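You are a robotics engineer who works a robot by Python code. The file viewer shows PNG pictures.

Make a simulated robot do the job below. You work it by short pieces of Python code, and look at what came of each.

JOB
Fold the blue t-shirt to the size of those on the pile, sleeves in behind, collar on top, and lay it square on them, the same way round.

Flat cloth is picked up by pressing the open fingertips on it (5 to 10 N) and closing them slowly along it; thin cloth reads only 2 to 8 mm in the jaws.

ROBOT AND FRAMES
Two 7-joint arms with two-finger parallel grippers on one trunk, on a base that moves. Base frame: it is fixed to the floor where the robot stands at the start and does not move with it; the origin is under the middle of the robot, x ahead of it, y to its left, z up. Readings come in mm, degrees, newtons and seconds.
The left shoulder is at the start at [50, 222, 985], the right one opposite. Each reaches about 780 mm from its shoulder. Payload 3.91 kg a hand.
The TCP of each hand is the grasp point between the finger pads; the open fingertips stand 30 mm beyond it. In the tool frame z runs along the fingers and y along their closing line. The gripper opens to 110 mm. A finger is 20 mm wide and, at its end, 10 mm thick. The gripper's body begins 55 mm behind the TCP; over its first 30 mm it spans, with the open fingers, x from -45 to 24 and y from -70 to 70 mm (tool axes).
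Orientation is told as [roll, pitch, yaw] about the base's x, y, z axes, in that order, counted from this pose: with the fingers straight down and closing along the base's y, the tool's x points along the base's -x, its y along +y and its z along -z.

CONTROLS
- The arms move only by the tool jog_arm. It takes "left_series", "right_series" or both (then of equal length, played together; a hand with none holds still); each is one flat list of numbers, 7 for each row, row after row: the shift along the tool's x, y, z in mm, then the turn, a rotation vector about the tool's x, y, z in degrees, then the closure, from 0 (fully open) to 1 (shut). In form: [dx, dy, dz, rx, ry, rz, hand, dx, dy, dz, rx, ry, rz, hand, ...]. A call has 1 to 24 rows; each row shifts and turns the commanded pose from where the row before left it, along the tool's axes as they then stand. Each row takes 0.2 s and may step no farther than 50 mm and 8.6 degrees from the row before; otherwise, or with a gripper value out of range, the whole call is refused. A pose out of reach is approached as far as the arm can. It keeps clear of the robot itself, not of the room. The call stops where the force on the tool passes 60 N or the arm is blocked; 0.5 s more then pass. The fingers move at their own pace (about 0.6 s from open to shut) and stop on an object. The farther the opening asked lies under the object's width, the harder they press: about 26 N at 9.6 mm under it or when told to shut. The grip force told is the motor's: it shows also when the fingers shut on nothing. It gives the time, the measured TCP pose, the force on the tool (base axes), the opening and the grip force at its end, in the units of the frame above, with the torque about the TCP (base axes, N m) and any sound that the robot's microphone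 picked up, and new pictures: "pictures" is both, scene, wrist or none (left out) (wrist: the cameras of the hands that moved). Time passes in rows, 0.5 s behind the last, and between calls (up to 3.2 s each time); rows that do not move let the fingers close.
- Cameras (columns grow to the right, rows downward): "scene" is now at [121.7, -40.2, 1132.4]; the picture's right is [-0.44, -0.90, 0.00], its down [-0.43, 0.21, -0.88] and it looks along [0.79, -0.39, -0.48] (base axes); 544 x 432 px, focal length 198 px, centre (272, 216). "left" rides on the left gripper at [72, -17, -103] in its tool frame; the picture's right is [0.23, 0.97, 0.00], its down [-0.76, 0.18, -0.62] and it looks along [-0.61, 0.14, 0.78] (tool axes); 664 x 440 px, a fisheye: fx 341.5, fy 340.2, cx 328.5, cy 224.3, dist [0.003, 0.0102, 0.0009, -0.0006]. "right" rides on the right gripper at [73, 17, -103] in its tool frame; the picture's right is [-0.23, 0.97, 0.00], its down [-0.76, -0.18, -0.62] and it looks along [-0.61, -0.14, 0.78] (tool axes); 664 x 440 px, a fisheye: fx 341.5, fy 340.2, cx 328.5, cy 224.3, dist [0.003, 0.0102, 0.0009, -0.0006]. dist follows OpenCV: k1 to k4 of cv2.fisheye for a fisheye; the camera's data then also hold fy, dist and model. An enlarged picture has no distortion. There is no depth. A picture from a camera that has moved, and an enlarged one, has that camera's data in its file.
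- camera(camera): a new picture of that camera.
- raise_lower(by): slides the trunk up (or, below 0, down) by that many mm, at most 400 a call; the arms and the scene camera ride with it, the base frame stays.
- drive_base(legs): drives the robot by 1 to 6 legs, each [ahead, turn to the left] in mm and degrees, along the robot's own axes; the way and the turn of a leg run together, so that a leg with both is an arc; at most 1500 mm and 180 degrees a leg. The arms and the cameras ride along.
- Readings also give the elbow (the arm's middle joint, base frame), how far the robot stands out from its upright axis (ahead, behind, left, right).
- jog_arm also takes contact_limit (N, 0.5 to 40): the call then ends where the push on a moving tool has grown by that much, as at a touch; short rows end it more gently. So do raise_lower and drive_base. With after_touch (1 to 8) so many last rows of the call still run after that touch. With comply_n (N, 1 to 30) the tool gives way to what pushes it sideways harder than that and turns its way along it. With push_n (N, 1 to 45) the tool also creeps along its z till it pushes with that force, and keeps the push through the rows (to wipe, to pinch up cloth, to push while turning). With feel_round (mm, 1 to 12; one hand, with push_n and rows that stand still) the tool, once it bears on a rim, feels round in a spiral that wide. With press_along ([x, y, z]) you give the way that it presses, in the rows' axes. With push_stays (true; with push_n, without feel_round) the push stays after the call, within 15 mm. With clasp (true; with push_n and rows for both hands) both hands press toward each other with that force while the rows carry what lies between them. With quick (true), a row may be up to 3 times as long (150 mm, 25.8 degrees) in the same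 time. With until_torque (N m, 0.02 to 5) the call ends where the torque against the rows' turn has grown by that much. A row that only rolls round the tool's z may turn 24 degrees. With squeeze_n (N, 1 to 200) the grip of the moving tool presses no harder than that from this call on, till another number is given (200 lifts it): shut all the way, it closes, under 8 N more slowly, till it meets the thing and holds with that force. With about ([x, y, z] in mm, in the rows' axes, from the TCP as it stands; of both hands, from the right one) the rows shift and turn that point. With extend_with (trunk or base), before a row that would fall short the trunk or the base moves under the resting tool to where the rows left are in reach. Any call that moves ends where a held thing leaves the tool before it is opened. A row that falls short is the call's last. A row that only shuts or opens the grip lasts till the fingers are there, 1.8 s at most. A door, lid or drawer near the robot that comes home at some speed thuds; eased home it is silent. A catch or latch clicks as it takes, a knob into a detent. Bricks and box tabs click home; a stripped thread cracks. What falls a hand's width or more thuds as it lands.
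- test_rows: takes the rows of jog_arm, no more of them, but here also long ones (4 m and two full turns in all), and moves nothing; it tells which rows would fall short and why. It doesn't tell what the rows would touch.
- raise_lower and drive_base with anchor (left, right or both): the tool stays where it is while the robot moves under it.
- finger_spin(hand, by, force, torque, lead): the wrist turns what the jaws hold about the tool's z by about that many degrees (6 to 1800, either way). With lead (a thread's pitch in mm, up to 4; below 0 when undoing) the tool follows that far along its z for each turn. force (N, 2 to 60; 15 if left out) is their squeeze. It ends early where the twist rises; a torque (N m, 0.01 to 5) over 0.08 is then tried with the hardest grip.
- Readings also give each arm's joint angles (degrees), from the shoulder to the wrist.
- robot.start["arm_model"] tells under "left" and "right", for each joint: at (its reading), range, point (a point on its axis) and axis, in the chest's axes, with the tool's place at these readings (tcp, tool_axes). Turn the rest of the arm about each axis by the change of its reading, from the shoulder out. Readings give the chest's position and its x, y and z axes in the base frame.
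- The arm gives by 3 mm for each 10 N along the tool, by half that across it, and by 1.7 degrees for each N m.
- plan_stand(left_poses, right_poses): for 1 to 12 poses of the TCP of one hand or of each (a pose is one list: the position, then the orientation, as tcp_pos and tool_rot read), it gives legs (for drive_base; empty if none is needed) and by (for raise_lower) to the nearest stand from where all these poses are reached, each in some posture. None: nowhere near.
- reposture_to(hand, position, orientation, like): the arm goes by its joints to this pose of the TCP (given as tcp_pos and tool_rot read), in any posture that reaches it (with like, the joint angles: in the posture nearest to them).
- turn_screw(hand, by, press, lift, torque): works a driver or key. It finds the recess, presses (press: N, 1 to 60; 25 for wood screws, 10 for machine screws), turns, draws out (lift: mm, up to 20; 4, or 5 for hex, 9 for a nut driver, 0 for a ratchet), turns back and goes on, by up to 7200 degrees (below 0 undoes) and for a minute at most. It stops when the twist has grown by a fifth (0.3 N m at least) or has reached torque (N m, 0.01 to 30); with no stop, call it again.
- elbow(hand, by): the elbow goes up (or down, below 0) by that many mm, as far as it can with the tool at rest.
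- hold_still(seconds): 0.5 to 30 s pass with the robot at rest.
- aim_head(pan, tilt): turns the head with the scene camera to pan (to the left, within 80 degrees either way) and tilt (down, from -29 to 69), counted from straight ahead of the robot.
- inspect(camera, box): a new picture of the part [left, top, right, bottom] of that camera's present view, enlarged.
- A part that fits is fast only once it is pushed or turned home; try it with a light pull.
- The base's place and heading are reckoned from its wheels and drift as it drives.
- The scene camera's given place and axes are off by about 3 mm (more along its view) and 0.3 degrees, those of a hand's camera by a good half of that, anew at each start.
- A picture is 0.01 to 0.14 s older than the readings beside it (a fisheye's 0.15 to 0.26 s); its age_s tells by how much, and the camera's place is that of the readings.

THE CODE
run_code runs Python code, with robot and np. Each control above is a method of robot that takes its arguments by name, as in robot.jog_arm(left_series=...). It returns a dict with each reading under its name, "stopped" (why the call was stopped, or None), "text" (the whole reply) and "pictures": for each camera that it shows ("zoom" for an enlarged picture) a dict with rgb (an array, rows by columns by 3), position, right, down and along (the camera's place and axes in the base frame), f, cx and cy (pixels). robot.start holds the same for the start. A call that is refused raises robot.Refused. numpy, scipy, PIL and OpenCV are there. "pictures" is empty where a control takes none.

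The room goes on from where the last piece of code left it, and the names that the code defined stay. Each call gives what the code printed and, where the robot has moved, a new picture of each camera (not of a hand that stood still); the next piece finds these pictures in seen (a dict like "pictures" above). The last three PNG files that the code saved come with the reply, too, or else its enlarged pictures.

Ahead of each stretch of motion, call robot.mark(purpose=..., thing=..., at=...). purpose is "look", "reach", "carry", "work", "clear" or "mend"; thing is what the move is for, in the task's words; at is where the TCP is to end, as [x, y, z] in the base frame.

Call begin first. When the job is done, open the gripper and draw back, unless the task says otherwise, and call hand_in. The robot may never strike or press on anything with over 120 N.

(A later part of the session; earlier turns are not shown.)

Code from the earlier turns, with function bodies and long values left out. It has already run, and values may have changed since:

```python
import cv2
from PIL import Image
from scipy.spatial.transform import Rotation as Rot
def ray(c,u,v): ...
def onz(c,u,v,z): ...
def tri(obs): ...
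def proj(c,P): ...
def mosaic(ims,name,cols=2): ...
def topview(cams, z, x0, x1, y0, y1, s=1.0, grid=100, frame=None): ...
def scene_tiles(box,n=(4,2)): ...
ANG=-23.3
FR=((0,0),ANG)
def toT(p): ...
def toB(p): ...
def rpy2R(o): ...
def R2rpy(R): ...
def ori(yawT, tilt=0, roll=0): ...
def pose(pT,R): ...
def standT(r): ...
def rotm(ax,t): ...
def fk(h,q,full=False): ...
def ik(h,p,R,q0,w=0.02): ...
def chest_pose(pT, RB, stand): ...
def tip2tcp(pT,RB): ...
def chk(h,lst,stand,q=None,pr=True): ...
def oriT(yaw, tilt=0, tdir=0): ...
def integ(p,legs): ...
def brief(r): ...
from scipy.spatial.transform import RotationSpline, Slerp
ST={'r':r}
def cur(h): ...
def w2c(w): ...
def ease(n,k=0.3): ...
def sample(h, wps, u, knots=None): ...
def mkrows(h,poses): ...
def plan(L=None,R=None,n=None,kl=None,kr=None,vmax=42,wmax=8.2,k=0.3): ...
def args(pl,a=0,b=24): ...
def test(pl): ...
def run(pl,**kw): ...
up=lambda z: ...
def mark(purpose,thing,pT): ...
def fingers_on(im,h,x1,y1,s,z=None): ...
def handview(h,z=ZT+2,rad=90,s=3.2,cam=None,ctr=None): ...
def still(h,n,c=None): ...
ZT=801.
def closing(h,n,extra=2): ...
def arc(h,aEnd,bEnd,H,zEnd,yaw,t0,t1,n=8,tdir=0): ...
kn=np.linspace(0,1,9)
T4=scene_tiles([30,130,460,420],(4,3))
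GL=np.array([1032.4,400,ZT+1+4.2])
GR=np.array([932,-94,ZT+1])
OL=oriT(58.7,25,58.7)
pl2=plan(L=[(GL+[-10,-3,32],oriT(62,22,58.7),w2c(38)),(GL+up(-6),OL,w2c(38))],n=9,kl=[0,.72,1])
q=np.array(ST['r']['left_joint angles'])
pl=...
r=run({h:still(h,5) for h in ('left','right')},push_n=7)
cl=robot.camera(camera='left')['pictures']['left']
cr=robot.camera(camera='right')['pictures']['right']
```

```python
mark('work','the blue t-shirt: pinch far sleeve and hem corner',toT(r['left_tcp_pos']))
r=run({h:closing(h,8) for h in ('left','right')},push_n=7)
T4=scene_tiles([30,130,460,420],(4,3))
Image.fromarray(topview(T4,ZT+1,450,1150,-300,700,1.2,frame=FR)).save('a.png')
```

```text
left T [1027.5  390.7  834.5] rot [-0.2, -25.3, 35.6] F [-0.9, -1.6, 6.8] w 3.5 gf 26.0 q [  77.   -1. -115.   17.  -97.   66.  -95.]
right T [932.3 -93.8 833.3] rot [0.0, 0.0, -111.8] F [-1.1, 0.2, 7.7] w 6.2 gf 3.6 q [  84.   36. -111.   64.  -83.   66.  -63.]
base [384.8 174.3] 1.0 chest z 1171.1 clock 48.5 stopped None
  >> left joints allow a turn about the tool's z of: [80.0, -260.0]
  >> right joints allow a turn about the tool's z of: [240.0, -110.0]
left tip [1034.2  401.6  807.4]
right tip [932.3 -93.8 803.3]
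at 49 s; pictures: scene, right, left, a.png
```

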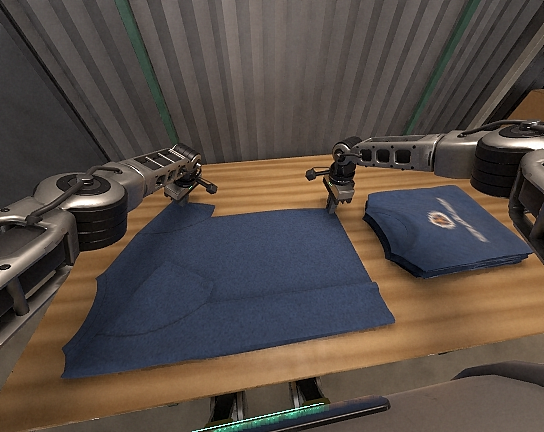

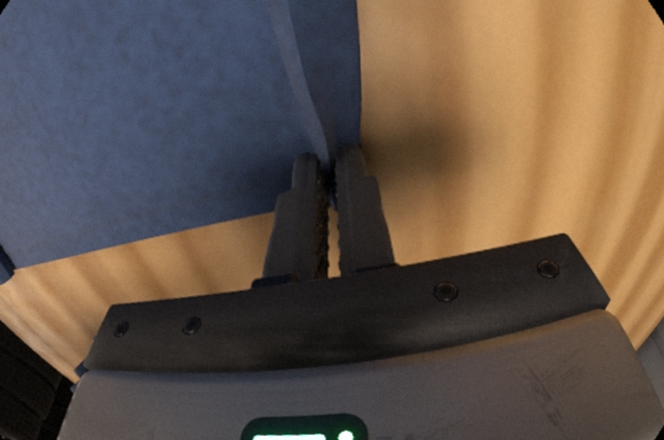

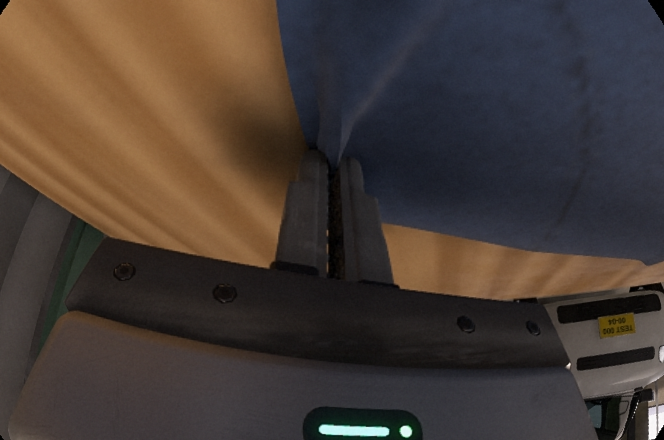

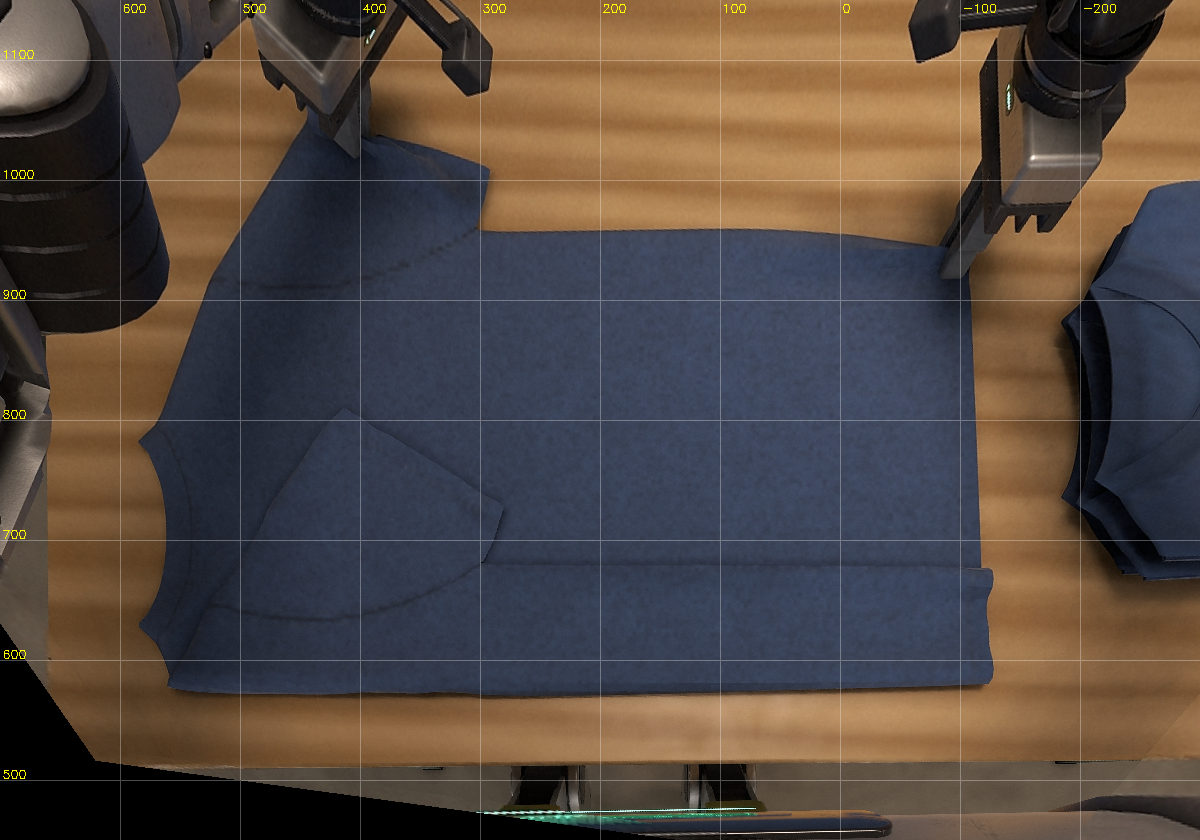

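```python
r=run({'right':still('right',2,1.0)})
```

```text
left T [1027.5  390.6  834.5] rot [-0.2, -25.3, 35.6] F [-1.0, -1.5, 6.9] w 3.5 gf 26.5 q [  77.   -1. -115.   17.  -97.   66.  -95.]
right T [932.3 -93.8 833.3] rot [0.0, 0.0, -111.8] F [-1.0, 0.4, 7.8] w 6.2 gf 3.3 q [  84.   36. -111.   64.  -83.   66.  -63.]
base [384.8 174.3] 1.0 chest z 1171.1 clock 49.0 stopped None
  >> right joints allow a turn about the tool's z of: [240.0, -110.0]
right tip [932.3 -93.8 803.3]
at 49 s; pictures: scene
```

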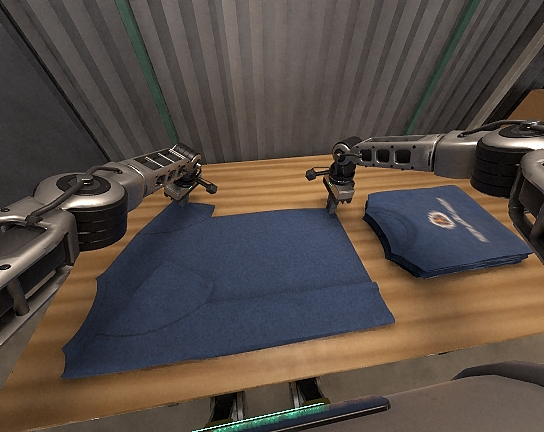

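```python
o=still('right',3,1.0);o[0,6]=w2c(10)
r=run({'right':o})
```

```text
left T [1027.6  390.6  834.5] rot [-0.1, -25.3, 35.6] F [-1.4, -1.2, 7.5] w 3.5 gf 26.0 q [  77.   -1. -115.   17.  -97.   66.  -95.]
right T [932.6 -94.3 834. ] rot [0.0, 0.0, -111.7] F [-0.8, -1.1, 1.6] w 4.1 gf 26.5 q [  84.   36. -111.   64.  -83.   66.  -63.]
base [384.8 174.3] 1.0 chest z 1171.1 clock 51.3 stopped None
  >> right joints allow a turn about the tool's z of: [240.0, -110.0]
right tip [932.6 -94.3 804. ]
at 51 s; pictures: scene
```

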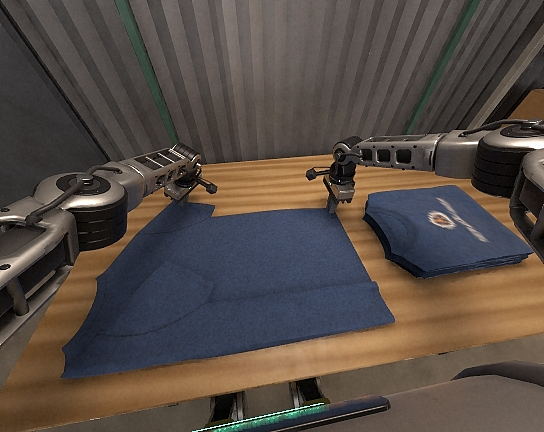

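```python
def arc2(h,aEnd,bEnd,H,zEnd,Rend,n=8):
    p,Rs=cur(h);w=[];sl=Slerp([0,1],Rot.from_matrix(np.array([Rs,Rend])))
    for k in range(1,n+1):
        th=np.pi*k/n;f=(1-np.cos(th))/2
        z=p[2]+(zEnd-p[2])*k/n+H*np.sin(th)
        w.append((np.array([p[0]+(aEnd-p[0])*f,p[1]+(bEnd-p[1])*f,z]),sl(k/n).as_matrix(),1))
    return w
OLe=oriT(121,27,31);ORe=oriT(-88.6,36,0)
pl=plan(L=arc2('left',690,397,128,ZT+24,OLe),R=arc2('right',809,-97,50,ZT+23,ORe),n=19,kl=kn,kr=kn)
t=robot.test_rows(**args(pl))['text'];print(t)
if t.startswith('every'):
    mark('work','the blue t-shirt: fold the far side in',tip2tcp([690,397,ZT+24],OLe))
    r=run(pl)
    T4=scene_tiles([30,130,460,420],(4,3))
    Image.fromarray(topview(T4,ZT+6,450,1150,-300,700,1.2,frame=FR)).save('a.png')
    mosaic([handview('left',z=ZT+7,rad=200,s=1.6,ctr=[730,480]),handview('right',z=ZT+6,rad=200,s=1.6,ctr=[730,-60])],'b.png')
```

```text
rows 19 v 37.2 w 4.5
every row is in reach
left T [677.2 390.7 849.5] rot [-26.5, -0.1, 97.5] F [0.2, -0.9, 0.8] w 3.2 gf 26.2 q [  84.   47. -128.  140. -146.   87.   46.]
right T [790.5 -96.2 843.8] rot [36.1, -0.5, -112.2] F [0.3, 1.1, 0.1] w 3.8 gf 26.3 q [  81.   70. -120.  126. -160.   54.   -2.]
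base [384.8 174.3] 1.0 chest z 1170.7 clock 55.6 stopped None
  >> left joints allow a turn about the tool's z of: [230.0, -160.0]
  >> right joints allow a turn about the tool's z of: [190.0, -180.0]
left tip [688.7 397.6 822.7]
right tip [808.2 -96.  819.6]
at 56 s; pictures: scene, right, left, a.png, b.png
```

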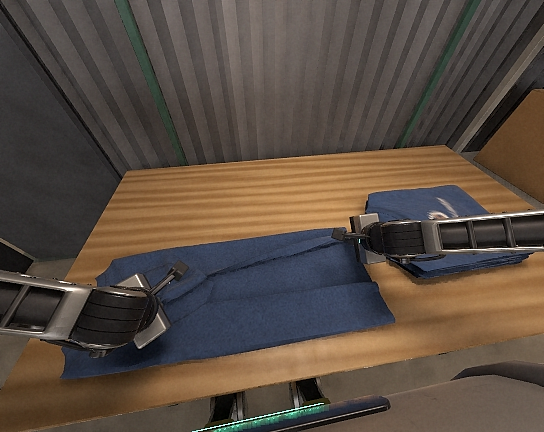

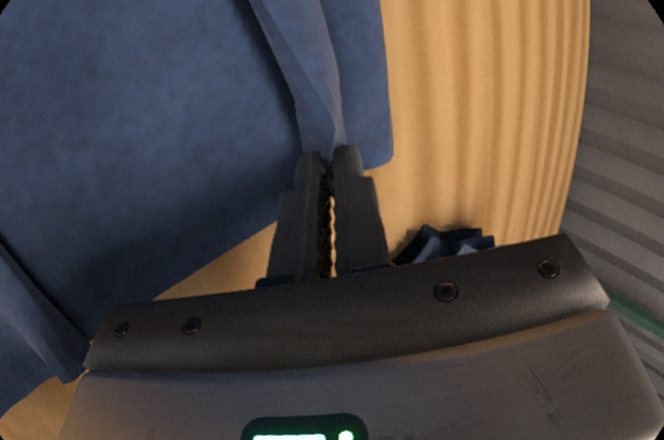

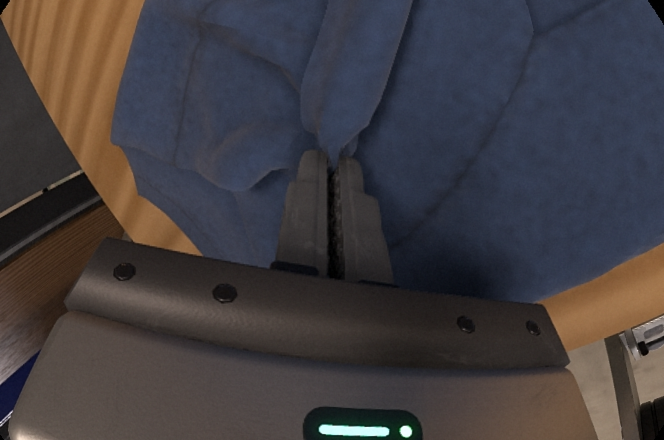

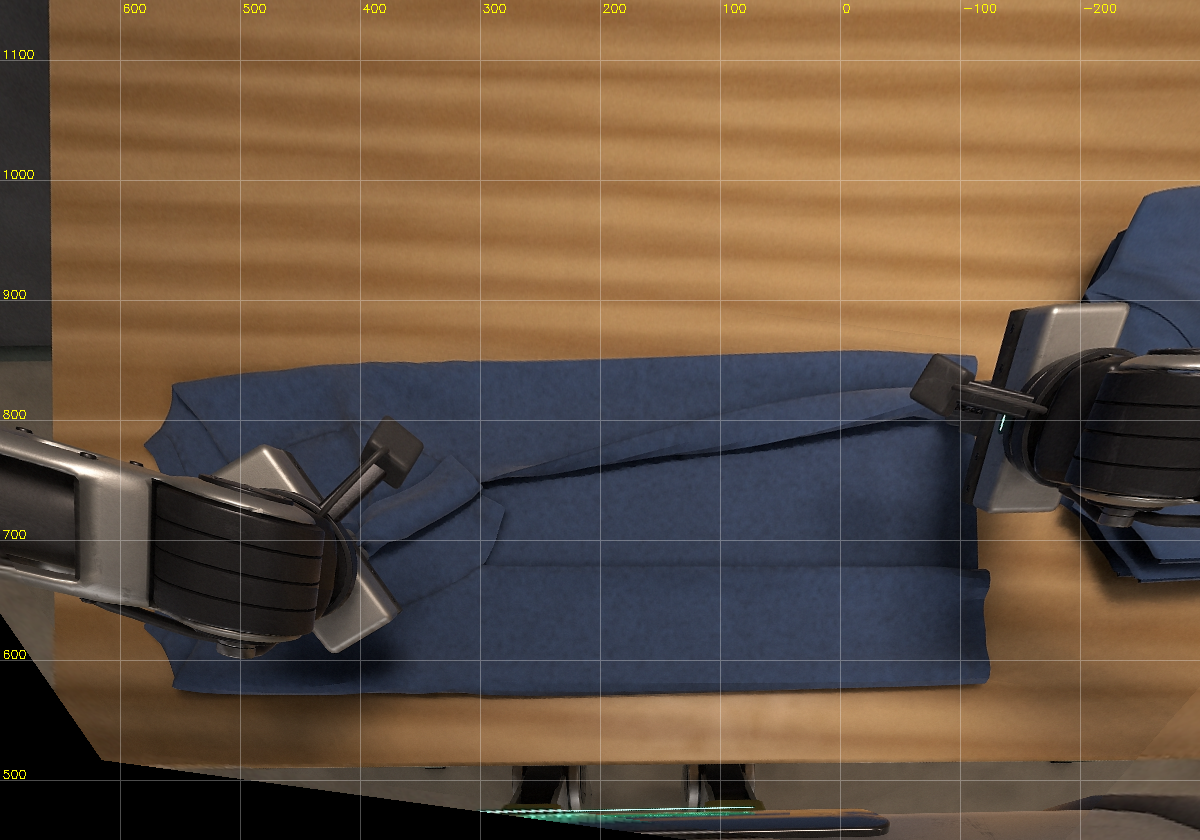

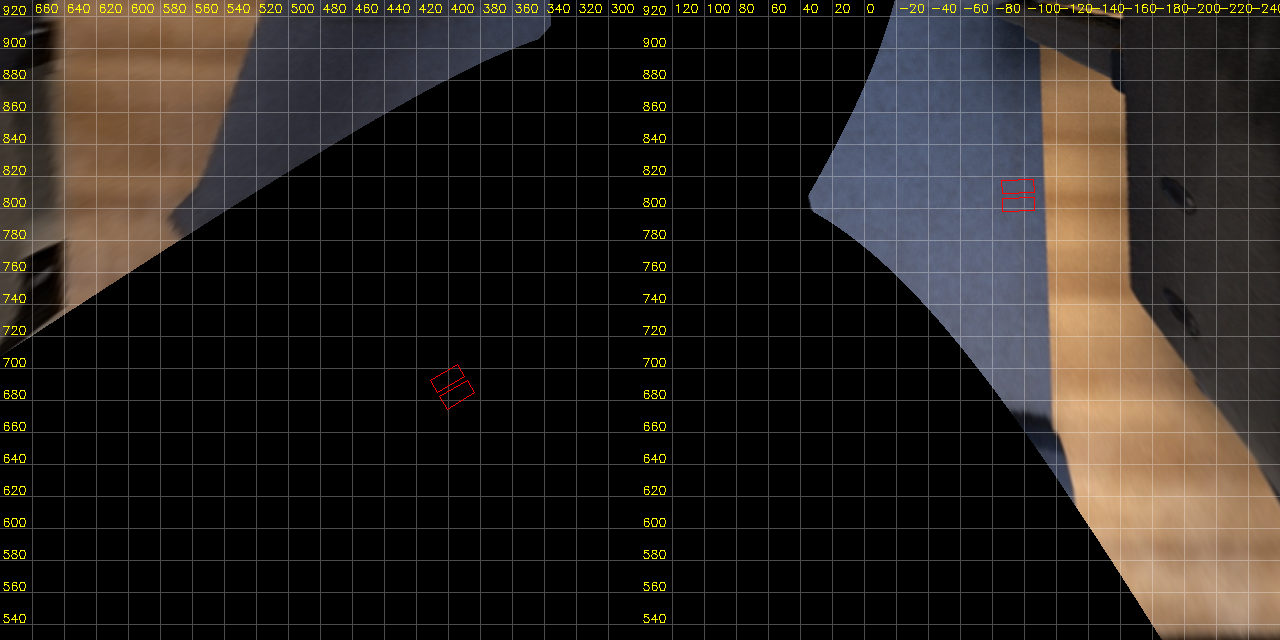

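```python
pL,RL=cur('left');pR,RR=cur('right');d=np.array([-.855,-.519,0])
fl=lambda p,z:np.array([p[0],p[1],ZT+z])
pl=plan(L=[(pL,RL,w2c(24)),(fl(pL+d*25,17),oriT(121,14,31),w2c(24)),(fl(pL+d*50,13.5),oriT(121,3,31),w2c(24)),(fl(pL+d*78,14),oriT(121,-6,31),w2c(24)),(fl(pL+d*85,50),oriT(118,-12,20),w2c(28)),(fl(pL+d*70+[20,-40,0],120),oriT(105,-12,0),w2c(36))],
        R=[(pR,RR,w2c(22)),(fl(pR+[-20,0,0],15),oriT(-88.6,22),w2c(22)),(fl(pR+[-42,0,0],11),oriT(-88.6,9),w2c(22)),(fl(pR+[-66,0,0],11),oriT(-88.6,2),w2c(22)),(fl(pR+[-72,0,0],45),oriT(-88.6,0),w2c(26)),(fl(pR+[-50,-5,0],110),oriT(-88.6,0),w2c(36))],
        n=18,kl=[0,.12,.3,.48,.66,.8,1],kr=[0,.12,.3,.48,.66,.8,1],k=0.1)
t=robot.test_rows(**args(pl))['text'];print(t)
if t.startswith('every'):
    mark('clear','the blue t-shirt',fl(pL+d*70+[26,-40,0],150))
    r=run(pl)
    T4=scene_tiles([30,130,460,420],(4,3))
    Image.fromarray(topview(T4,ZT+6,450,1150,-300,700,1.2,frame=FR)).save('a.png')
```

```text
rows 18 v 26.0 w 4.7
every row is in reach
left T [654.4 321.3 950.7] rot [11.3, -2.8, 81.3] F [-0.3, -1.0, 0.3] w 34.8 gf 0.1 q [ 102.   45. -110.  132.  -80.   77.    7.]
right T [ 757.6 -100.2  941.6] rot [0.0, -0.5, -111.7] F [0.0, -0.4, -0.5] w 34.3 gf 0.1 q [ 103.   67. -114.  120.  -92.   78.  -38.]
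base [384.8 174.3] 1.0 chest z 1171.6 clock 60.2 stopped None
  >> left joints allow a turn about the tool's z of: [180.0, -180.0]
  >> right joints allow a turn about the tool's z of: [210.0, -130.0]
left tip [648.3 321.2 921.3]
right tip [ 757.6 -100.5  911.6]
at 60 s; pictures: scene, right, left, a.png
```

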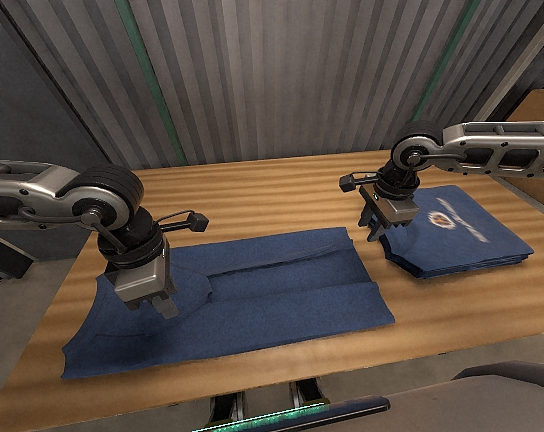

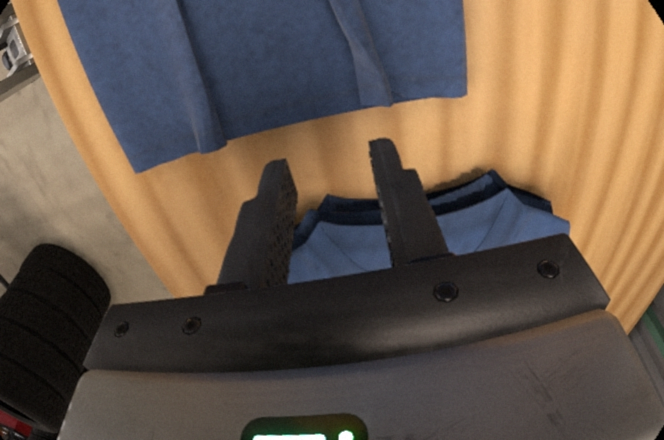

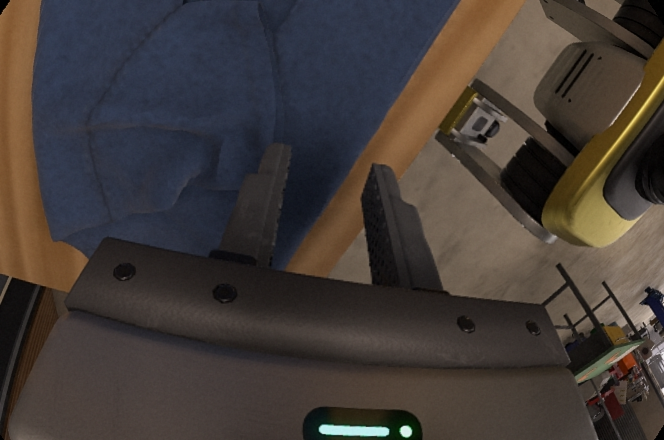

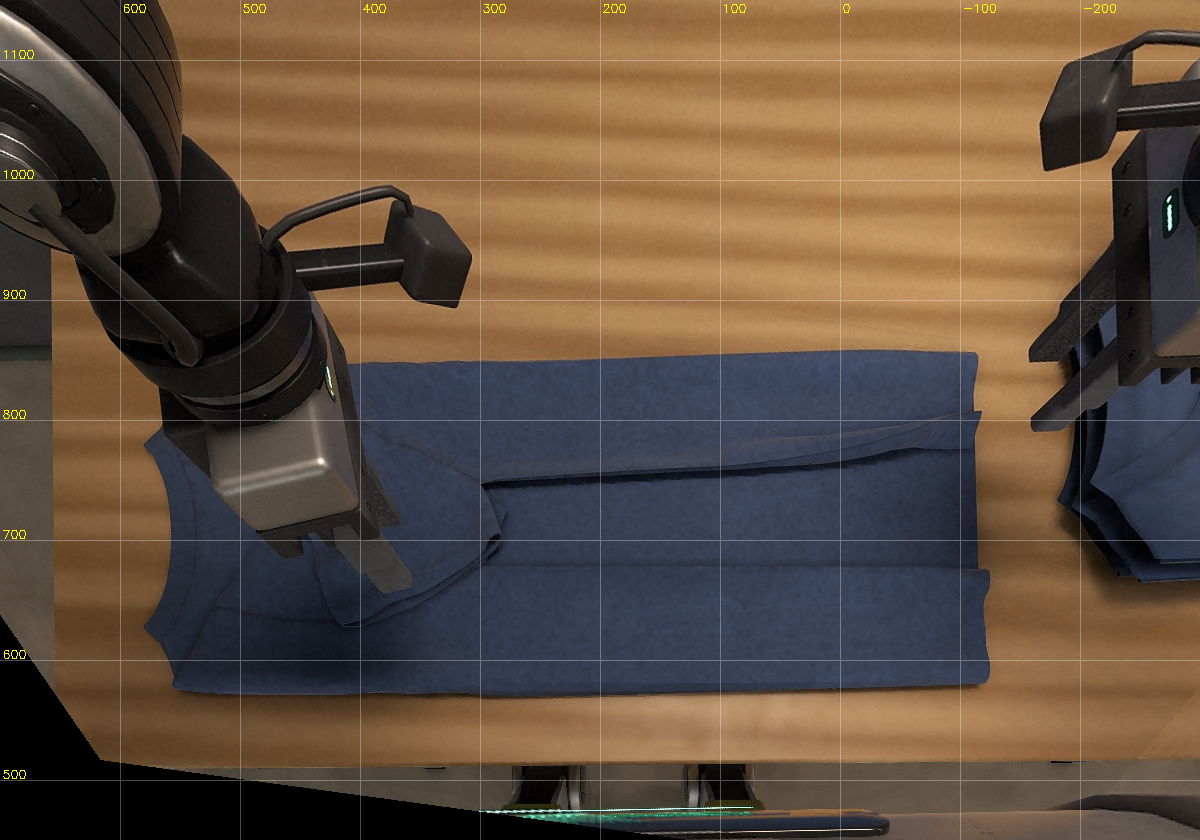

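```python
def segd(p1,q1,p2,q2,n=9):
    t=np.linspace(0,1,n)[:,None];A=p1+(q1-p1)*t;d=q2-p2
    s=np.clip(((A-p2)@d)/max(d@d,1e-9),0,1)[:,None];return np.linalg.norm(A-(p2+s*d),axis=1).min()
def caps(h,q):
    p,R,pts=fk(h,q,True)
    return [(pts[1],pts[3],55),(pts[3],pts[5],50),(pts[5],p-70*R[:,2],52),(p+R@[0,-50,-70],p+R@[0,50,-70],38),(p+R@[72,0,-103],p+R@[72,0,-135],28)]
def boxd(p,q,r):
    A=p+(q-p)*np.linspace(0.25,1,7)[:,None];lo=np.array([-120,-130,-380]);hi=np.array([105,130,190])
    return np.linalg.norm(np.maximum(0,np.maximum(lo-A,A-hi)),axis=1).min()-r
def clear(qL,qR):
    a=caps('left',qL);b=caps('right',qR)
    d=min(segd(x[0],x[1],y[0],y[1])-x[2]-y[2] for x in a for y in b)
    c=min(boxd(*x) for x in a+b);return d,c
def both(seq,qL=None,qR=None,pr=True):
    qL=np.array(ST['r']['left_joint angles']) if qL is None else qL;qR=np.array(ST['r']['right_joint angles']) if qR is None else qR;out=[]
    for st,(pl_,Rl),(pr_,Rr) in seq:
        qL,eL=ik('left',*chest_pose(tip2tcp(pl_,Rl),Rl,st),qL);qR,eR=ik('right',*chest_pose(tip2tcp(pr_,Rr),Rr,st),qR)
        d,c=clear(qL,qR);out.append((eL,eR,d,c))
        if pr: print(st,np.round(pl_),'err %.0f %.0f arms %.0f chest %.0f'%(eL,eR,d,c),qL.round(),qR.round())
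    return np.array(out)
def hem(b,z,t,fl=0,fr=0,yl=0,yr=0):
    tl=lambda y,f:Rot.from_rotvec(Rot.from_euler('z',ANG,degrees=True).apply([-1,0,0])*np.radians(t)).as_matrix()@oriT(y,f,0)
    da=-(b+85)*0.017
    return (np.array([625+da,b,ZT+z]),tl(yl,fl)),(np.array([820+da,b+5,ZT+z]),tl(yr,fr))
print(toT(hem(0,0,30)[0][1][:,2]))
for cz in (1171,1235):
  for fr in (0,15):
    print('cz',cz,'fr',fr)
    s0=(328,174,0,cz);s1=(328,174,50,cz)
    both([(s0,*hem(50,100,0,fr,fr)),(s0,*hem(-85,3,0,fr,fr)),(s0,*hem(0,150,5,fr,fr)),(s0,*hem(209,250,12,fr,fr)),((328,174,25,cz),*hem(209,250,12,fr,fr)),(s1,*hem(209,250,12,fr,fr)),(s1,*hem(400,160,20,fr,fr)),(s1,*hem(489,30,25,fr,fr)),(s1,*hem(555,20,0,fr,fr))])
```

```text
[ 0.        -0.5       -0.8660254]
cz 1171 fr 0
(328, 174, 0, 1171) [623.  50. 901.] err 0 0 arms 43 chest 22 [  95.  -10. -103.   95.  -86.   76.  -77.] [  94.   28. -105.   86.  -86.   77. -123.]
(328, 174, 0, 1171) [625. -85. 804.] err 53 0 arms 55 chest 2 [  59.  -20.  -90.   71. -122.   80.  -89.] [  85.   43. -110.   82.  -91.   66. -139.]
(328, 174, 0, 1171) [624.   0. 951.] err 0 0 arms 43 chest 13 [  73.  -16.  -76.   88. -109.  102.  -81.] [ 101.   33. -106.   89.  -84.   85. -126.]
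(328, 174, 0, 1171) [ 620.  209. 1051.] err 0 0 arms 43 chest 22 [ 74.  22. -53. 127. -86. 112. -79.] [ 107.   -9.  -99.   52.  -75.  101. -120.]
(328, 174, 25, 1171) [ 620.  209. 1051.] err 0 0 arms 43 chest 33 [ 79.  -2. -62. 107. -91. 108. -99.] [ 112.   30. -104.   88.  -73.  100. -100.]
(328, 174, 50, 1171) [ 620.  209. 1051.] err 0 0 arms 43 chest 8 [  97.  -20.  -77.   87.  -78.   91. -121.] [ 119.   70. -105.  113.  -76.  110.  -87.]
(328, 174, 50, 1171) [617. 400. 961.] err 0 0 arms 43 chest 46 [  82.    9.  -81.   90.  -81.   87. -150.] [  99.   28. -107.   72.  -78.  101.  -89.]
(328, 174, 50, 1171) [615. 489. 831.] err 16 13 arms 42 chest 24 [  67.   14.  -81.   75.  -90.   82. -169.] [  78.   -8. -111.    8.  -83.   96. -114.]
(328, 174, 50, 1171) [614. 555. 821.] err 0 6 arms 46 chest 24 [  73.   13.  -90.   76. -106.   83. -167.] [  78.   -8. -105.    5.  -78.   78. -117.]
cz 1171 fr 15
(328, 174, 0, 1171) [623.  50. 901.] err 0 0 arms 36 chest 15 [ 102.  -15. -108.  102.  -97.   74.  -61.] [  99.   32. -113.  102. -101.   66. -107.]
(328, 174, 0, 1171) [625. -85. 804.] err 53 0 arms 43 chest -2 [  51.  -20.  -90.   78. -144.   86.  -85.] [  91.   48. -121.   98. -109.   51. -121.]
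(328, 174, 0, 1171) [624.   0. 951.] err 0 0 arms 37 chest 7 [  64.  -19.  -76.   96. -131.  112.  -79.] [ 107.   37. -114.  104.  -96.   72. -113.]
(328, 174, 0, 1171) [ 620.  209. 1051.] err 0 0 arms 37 chest 29 [ 78.  21. -57. 137. -96. 112. -71.] [ 113.   -4. -103.   72.  -82.   91. -109.]
(328, 174, 25, 1171) [ 620.  209. 1051.] err 0 0 arms 37 chest 37 [  81.    2.  -65.  119. -102.  104.  -92.] [ 119.   30. -110.  101.  -82.   93.  -91.]
(328, 174, 50, 1171) [ 620.  209. 1051.] err 0 0 arms 34 chest 11 [  83.  -18.  -70.  103. -102.   97. -111.] [ 127.   69. -113.  124.  -85.  107.  -81.]
(328, 174, 50, 1171) [617. 400. 961.] err 0 0 arms 37 chest 53 [  67.   15.  -67.  105. -100.   87. -144.] [ 104.   27. -113.   83.  -86.   98.  -80.]
(328, 174, 50, 1171) [615. 489. 831.] err 4 0 arms 38 chest 29 [  66.   24.  -84.   87.  -90.   65. -169.] [  81.   -5. -117.   26.  -90.   92. -101.]
(328, 174, 50, 1171) [614. 555. 821.] err 0 0 arms 36 chest 42 [  72.   24.  -92.   91. -112.   67. -161.] [  84.    6. -112.   45.  -94.   70.  -85.]
cz 1235 fr 0
(328, 174, 0, 1235) [623.  50. 901.] err 0 0 arms 43 chest 19 [  89.  -12. -110.   91.  -92.   70.  -77.] [  88.   26. -109.   83.  -90.   70. -123.]
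(328, 174, 0, 1235) [625. -85. 804.] err 55 0 arms 60 chest -3 [  49.  -20.  -90.   65. -132.   76.  -94.] [  78.   38. -112.   74.  -92.   59. -141.]
(328, 174, 0, 1235) [624.   0. 951.] err 0 0 arms 43 chest 13 [  61.  -15.  -78.   86. -120.  101.  -86.] [  95.   32. -109.   87.  -88.   78. -125.]
(328, 174, 0, 1235) [ 620.  209. 1051.] err 0 0 arms 43 chest 24 [  61.   23.  -55.  130. -100.  112.  -84.] [ 101.   -8. -102.   56.  -79.   95. -118.]
(328, 174, 25, 1235) [ 620.  209. 1051.] err 0 0 arms 43 chest 33 [  67.   -1.  -65.  110. -103.  108. -103.] [ 106.   31. -107.   91.  -78.   94.  -98.]
(328, 174, 50, 1235) [ 620.  209. 1051.] err 0 0 arms 43 chest 8 [  84.  -20.  -80.   90.  -90.   91. -120.] [ 112.   72. -109.  116.  -83.  101.  -87.]
(328, 174, 50, 1235) [617. 400. 961.] err 0 0 arms 43 chest 45 [  72.    9.  -81.   88.  -90.   86. -153.] [  93.   27. -108.   70.  -81.   95.  -89.]
(328, 174, 50, 1235) [615. 489. 831.] err 29 26 arms 40 chest 24 [  66.   13.  -91.   72.  -90.   71. -169.] [  72.   -7. -109.    8.  -86.   88. -113.]
(328, 174, 50, 1235) [614. 555. 821.] err 0 7 arms 39 chest 26 [  71.   10.  -99.   68. -103.   72. -168.] [  72.   -6. -104.    8.  -81.   69. -115.]
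cz 1235 fr 15
(328, 174, 0, 1235) [623.  50. 901.] err 0 0 arms 36 chest 11 [  95.  -18. -117.   99. -103.   68.  -59.] [  94.   29. -118.   98. -107.   59. -104.]
(328, 174, 0, 1235) [625. -85. 804.] err 53 0 arms 46 chest -8 [  41.  -20.  -90.   71. -155.   80.  -90.] [  84.   43. -126.   90. -112.   42. -118.]
(328, 174, 0, 1235) [624.   0. 951.] err 0 0 arms 37 chest 3 [  51.  -18.  -78.   94. -146.  110.  -86.] [ 102.   35. -119.  103. -102.   65. -109.]
(328, 174, 0, 1235) [ 620.  209. 1051.] err 0 0 arms 37 chest 29 [  64.   23.  -62.  141. -113.  112.  -76.] [ 107.   -4. -107.   75.  -86.   85. -105.]
(328, 174, 25, 1235) [ 620.  209. 1051.] err 0 0 arms 37 chest 37 [  68.    3.  -70.  122. -115.  104.  -96.] [ 113.   30. -115.  104.  -87.   86.  -87.]
(328, 174, 50, 1235) [ 620.  209. 1051.] err 0 0 arms 37 chest 12 [  70.  -17.  -75.  105. -113.   97. -114.] [ 121.   70. -120.  127.  -94.   99.  -78.]
(328, 174, 50, 1235) [617. 400. 961.] err 0 0 arms 37 chest 53 [  59.   16.  -70.  103. -108.   83. -148.] [  97.   25. -116.   81.  -90.   92.  -79.]
(328, 174, 50, 1235) [615. 489. 831.] err 15 9 arms 36 chest 18 [  67.   22.  -96.   82.  -90.   53. -169.] [  70.  -12. -116.    8.  -93.   85. -108.]
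(328, 174, 50, 1235) [614. 555. 821.] err 0 9 arms 40 chest 18 [  72.   21. -103.   83. -111.   55. -160.] [  70.  -12. -112.    5.  -90.   66. -106.]
at 60 s; pictures: none, as the robot has not moved
```

```python
for th in (-15,-25,-35):
  for fr in (0,12):
    s0=(328,174,th,1171)
    o=both([(s0,*hem(150,100,0,fr,fr,180,-180)),(s0,*hem(20,80,0,fr,fr,180,-180)),(s0,*hem(-85,3,0,fr,fr,180,-180))],pr=False);print(th,fr,o.round().tolist())
fr=0;s0=(328,174,-25,1171);s1=(328,174,50,1171)
H=lambda b,z,t,f:hem(b,z,t,f,f,180,-180)
both([(s0,*H(50,100,0,0)),(s0,*H(-85,3,0,0)),(s0,*H(0,150,5,3)),(s0,*H(170,240,12,8)),((328,174,12,1171),*H(170,240,12,8)),(s1,*H(170,240,12,8)),(s1,*H(400,160,20,14)),(s1,*H(489,30,25,16)),(s1,*H(555,20,0,16))]);
```

```text
-15 0 [[0.0, 0.0, 32.0, 18.0], [0.0, 0.0, 23.0, 35.0], [0.0, 0.0, 2.0, 8.0]]
-15 12 [[0.0, 0.0, 27.0, 27.0], [0.0, 0.0, 22.0, 32.0], [0.0, 0.0, 17.0, 5.0]]
-25 0 [[0.0, 22.0, 19.0, 8.0], [0.0, 0.0, -10.0, 24.0], [0.0, 0.0, -39.0, 24.0]]
-25 12 [[0.0, 0.0, 17.0, 9.0], [0.0, 0.0, 12.0, 34.0], [0.0, 0.0, -0.0, 21.0]]
-35 0 [[8.0, 65.0, -9.0, 8.0], [0.0, 16.0, -31.0, 8.0], [0.0, 11.0, -59.0, 8.0]]
-35 12 [[23.0, 41.0, -11.0, 8.0], [0.0, 0.0, -8.0, 15.0], [0.0, 0.0, -41.0, 25.0]]
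(328, 174, -25, 1171) [623.  50. 901.] err 0 0 arms -1 chest 18 [  98.   16. -108.  116.  -89.   73.  123.] [  91.  -13. -104.   49.  -80.   80.   35.]
(328, 174, -25, 1171) [625. -85. 804.] err 0 0 arms -27 chest 23 [  83.   -9. -111.   75.  -92.   69.  111.] [  80.   -1. -108.   42.  -83.   71.   19.]
(328, 174, -25, 1171) [624.   0. 951.] err 0 0 arms -0 chest 27 [ 102.   11. -101.  111.  -88.   76.  124.] [  98.   -6. -104.   58.  -81.   82.   37.]
(328, 174, -25, 1171) [ 621.  170. 1041.] err 22 42 arms -11 chest 8 [124.  46. -99. 141. -71.  77. 118.] [104. -20. -90.  60. -90.  89.  54.]
(328, 174, 12, 1171) [ 621.  170. 1041.] err 0 0 arms 38 chest 49 [115.  12. -93. 119. -76.  69.  96.] [106.  20. -97.  88. -85. 100.  77.]
(328, 174, 50, 1171) [ 621.  170. 1041.] err 4 0 arms 11 chest 3 [119. -20. -90.  94. -65.  64.  63.] [ 118.   79. -103.  125.  -84.  112.   93.]
(328, 174, 50, 1171) [617. 400. 961.] err 0 0 arms 38 chest 56 [ 101.   17. -103.  104.  -73.   55.   34.] [  99.   28. -105.   82.  -90.  102.   99.]
(328, 174, 50, 1171) [615. 489. 831.] err 0 0 arms 34 chest 30 [  82.   24. -106.   87.  -72.   49.    6.] [  80.   -4. -111.   28.  -96.   94.   80.]
(328, 174, 50, 1171) [614. 555. 821.] err 0 0 arms 36 chest 42 [  89.   21. -115.   91. -100.   50.   25.] [  81.    6. -106.   46. -101.   73.   95.]
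at 60 s; pictures: none, as the robot has not moved
```

```python
def standnow():
    b=ST['r']['robot x, y, heading'];return (*toT(b[:2]),b[2]-ANG,ST['r']['chest position'][2])
def emu(pT,RB,st):
    # pose that has now the same place to the chest as (pT,RB) would have at stand st
    now=standnow();p,R=chest_pose(pT,RB,st);Rz=Rot.from_euler('z',ANG+now[2],degrees=True).as_matrix()
    return toT(Rz@p+toB([now[0],now[1],now[3]])),Rz@R
def emutest(seq):
    L=[(*emu(*l,st),0.6) for st,l,r_ in seq];R=[(*emu(*r_,st),0.6) for st,l,r_ in seq]
    pl={'left':mkrows('left',L),'right':mkrows('right',R)}
    return robot.test_rows(**args(pl))['text']
for th in (-8,-14,-20):
  for f,yl,yr in ((10,180,-180),(10,0,0),(10,0,-180)):
    s0=(328,174,th,1171)
    Hh=lambda b,z,t,f:hem(b,z,t,f,f,yl,yr)
    l1,r1=Hh(150,100,0,f);l2,r2=Hh(-85,80,0,f)
    print(th,f,yl,yr,emutest([(s0,l1,r2),(s0,Hh(20,80,0,f)[0],r2),(s0,*Hh(-85,3,0,f))]))
```

```text
-8 10 180 -180 left hand would fall short: row 3 (row 3: the arm would meet the robot's body; short by 23.0 mm and 0.0 degrees; no clear posture reaches the last pose from here; it does with the tool turned by [-13.0, -8.0, -2.0] degrees about the base axes; with extend_with the robot looks for a place from which the rows are in reach)
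-8 10 0 0 left hand would fall short: row 3 (row 3: the arm would meet the robot's body; short by 23.0 mm and 0.0 degrees; no clear posture reaches the last pose from here; it does with the tool turned by [-14.0, 4.0, -3.0] degrees about the base axes; with extend_with the robot looks for a place from which the rows are in reach)
-8 10 0 -180 left hand would fall short: row 3 (row 3: the arm would meet the robot's body; short by 23.0 mm and 0.0 degrees; no clear posture reaches the last pose from here; it does with the tool turned by [-14.0, 4.0, -3.0] degrees about the base axes; with extend_with the robot looks for a place from which the rows are in reach)
-14 10 180 -180 every row is in reach
-14 10 0 0 every row is in reach
-14 10 0 -180 every row is in reach
-20 10 180 -180 every row is in reach
-20 10 0 0 every row is in reach
-20 10 0 -180 every row is in reach
at 60 s; pictures: scene
```

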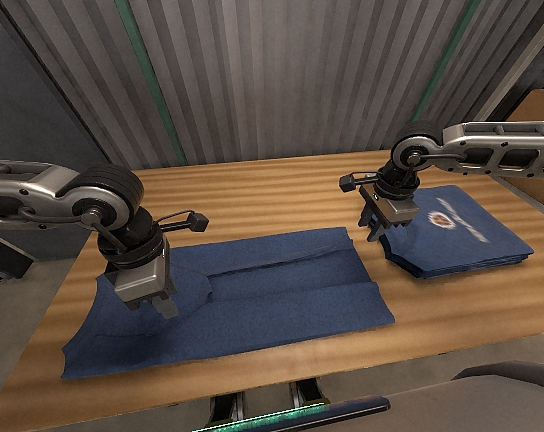

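```python
def toolview(cam,h,y,s=3):
    p=np.array(ST['r'][h+'_tcp_pos']);R=rpy2R(ST['r'][h+'_tool_rot'])
    zs=np.arange(-230,40,1/s);xs=np.arange(-90,140,1/s);Zz,X=np.meshgrid(zs,xs,indexing='ij')
    P=p+X[...,None]*R[:,0]+y*R[:,1]+Zz[...,None]*R[:,2];uv=proj(cam,P).astype(np.float32)
    im=cv2.remap(np.ascontiguousarray(cam['rgb']),uv[...,0],uv[...,1],cv2.INTER_LINEAR)
    for x in range(-80,140,20): cv2.line(im,((x+90)*s,0),((x+90)*s,im.shape[0]),(200,200,200),1);cv2.putText(im,str(x),((x+90)*s+2,12),0,.4,(255,255,0),1)
    for z in range(-220,40,20): cv2.line(im,(0,(z+230)*s),(im.shape[1],(z+230)*s),(200,200,200),1);cv2.putText(im,str(z),(2,(z+230)*s-2),0,.4,(255,255,0),1)
    return im
cR=robot.inspect(camera='scene',box=[325,110,460,250])['pictures']['zoom'];cL=robot.inspect(camera='scene',box=[60,160,230,330])['pictures']['zoom']
mosaic([toolview(cR,'right',17),toolview(cL,'left',-17)],'a.png')
B=robot.inspect(camera='left',box=[30,0,330,260])['pictures']['zoom'];C=robot.inspect(camera='right',box=[100,0,480,190])['pictures']['zoom']
mosaic([B['rgb'],C['rgb']],'b.png')
Image.fromarray(topview([seen['right']],ZT+5,540,900,-200,60,2.5,grid=20,frame=FR)).save('c.png')
```

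```text
at 60 s; pictures: a.png, b.png, c.png
```

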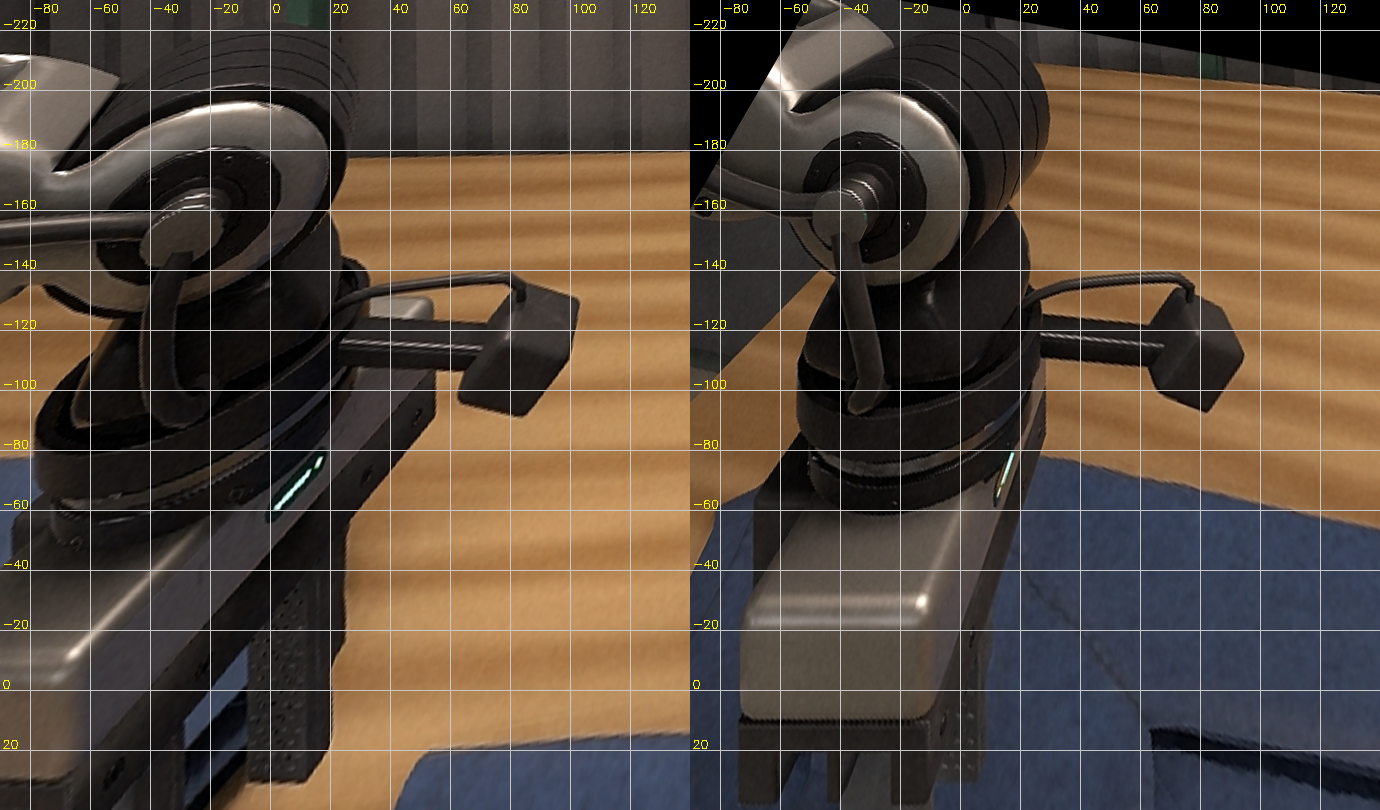

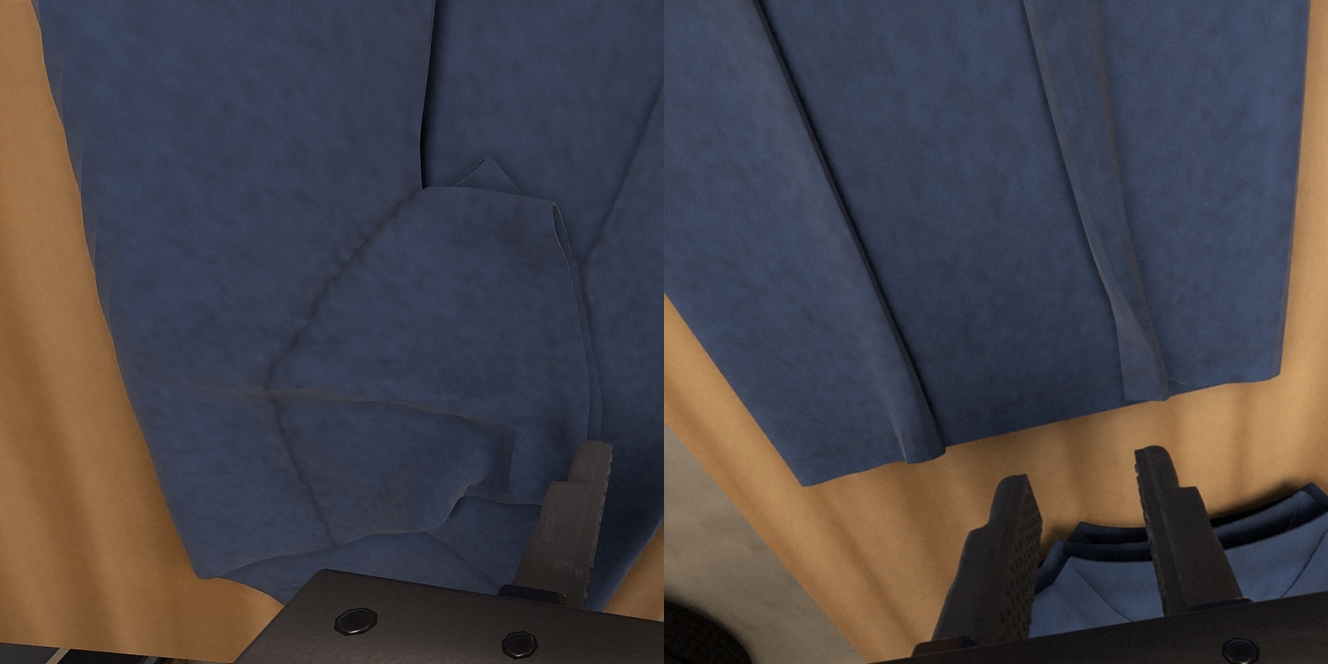

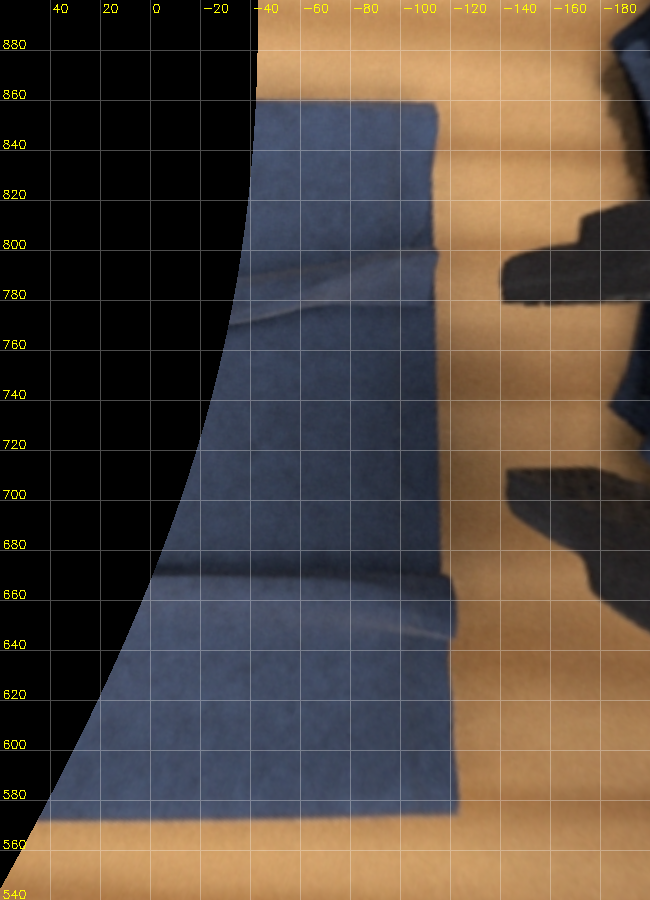

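```python
mark('reach','the blue t-shirt: hem',[622,238,950])
r=robot.drive_base(legs=[[-32,0],[-29,-17]]);ST['r']=r;brief(r)
T5=scene_tiles([0,130,420,400],(4,3))
Image.fromarray(topview(T5,ZT+6,450,1150,-300,700,1.2,frame=FR)).save('a.png')
```

```text
left T [625.2 240.3 950.3] rot [11.3, -2.8, 64.7] F [-0.6, -1.3, -0.2] w 34.8 gf 0.0 q [ 102.   45. -110.  132.  -80.   77.    7.]
right T [ 603.3 -193.   940.9] rot [0.0, 0.0, -129.0] F [-1.0, 0.3, -0.1] w 34.3 gf 0.0 q [ 103.   68. -114.  120.  -92.   78.  -38.]
base [319.2 178.6] -15.7 chest z 1171.6 clock 62.3 stopped None
at 62 s; pictures: scene, right, left, a.png
```

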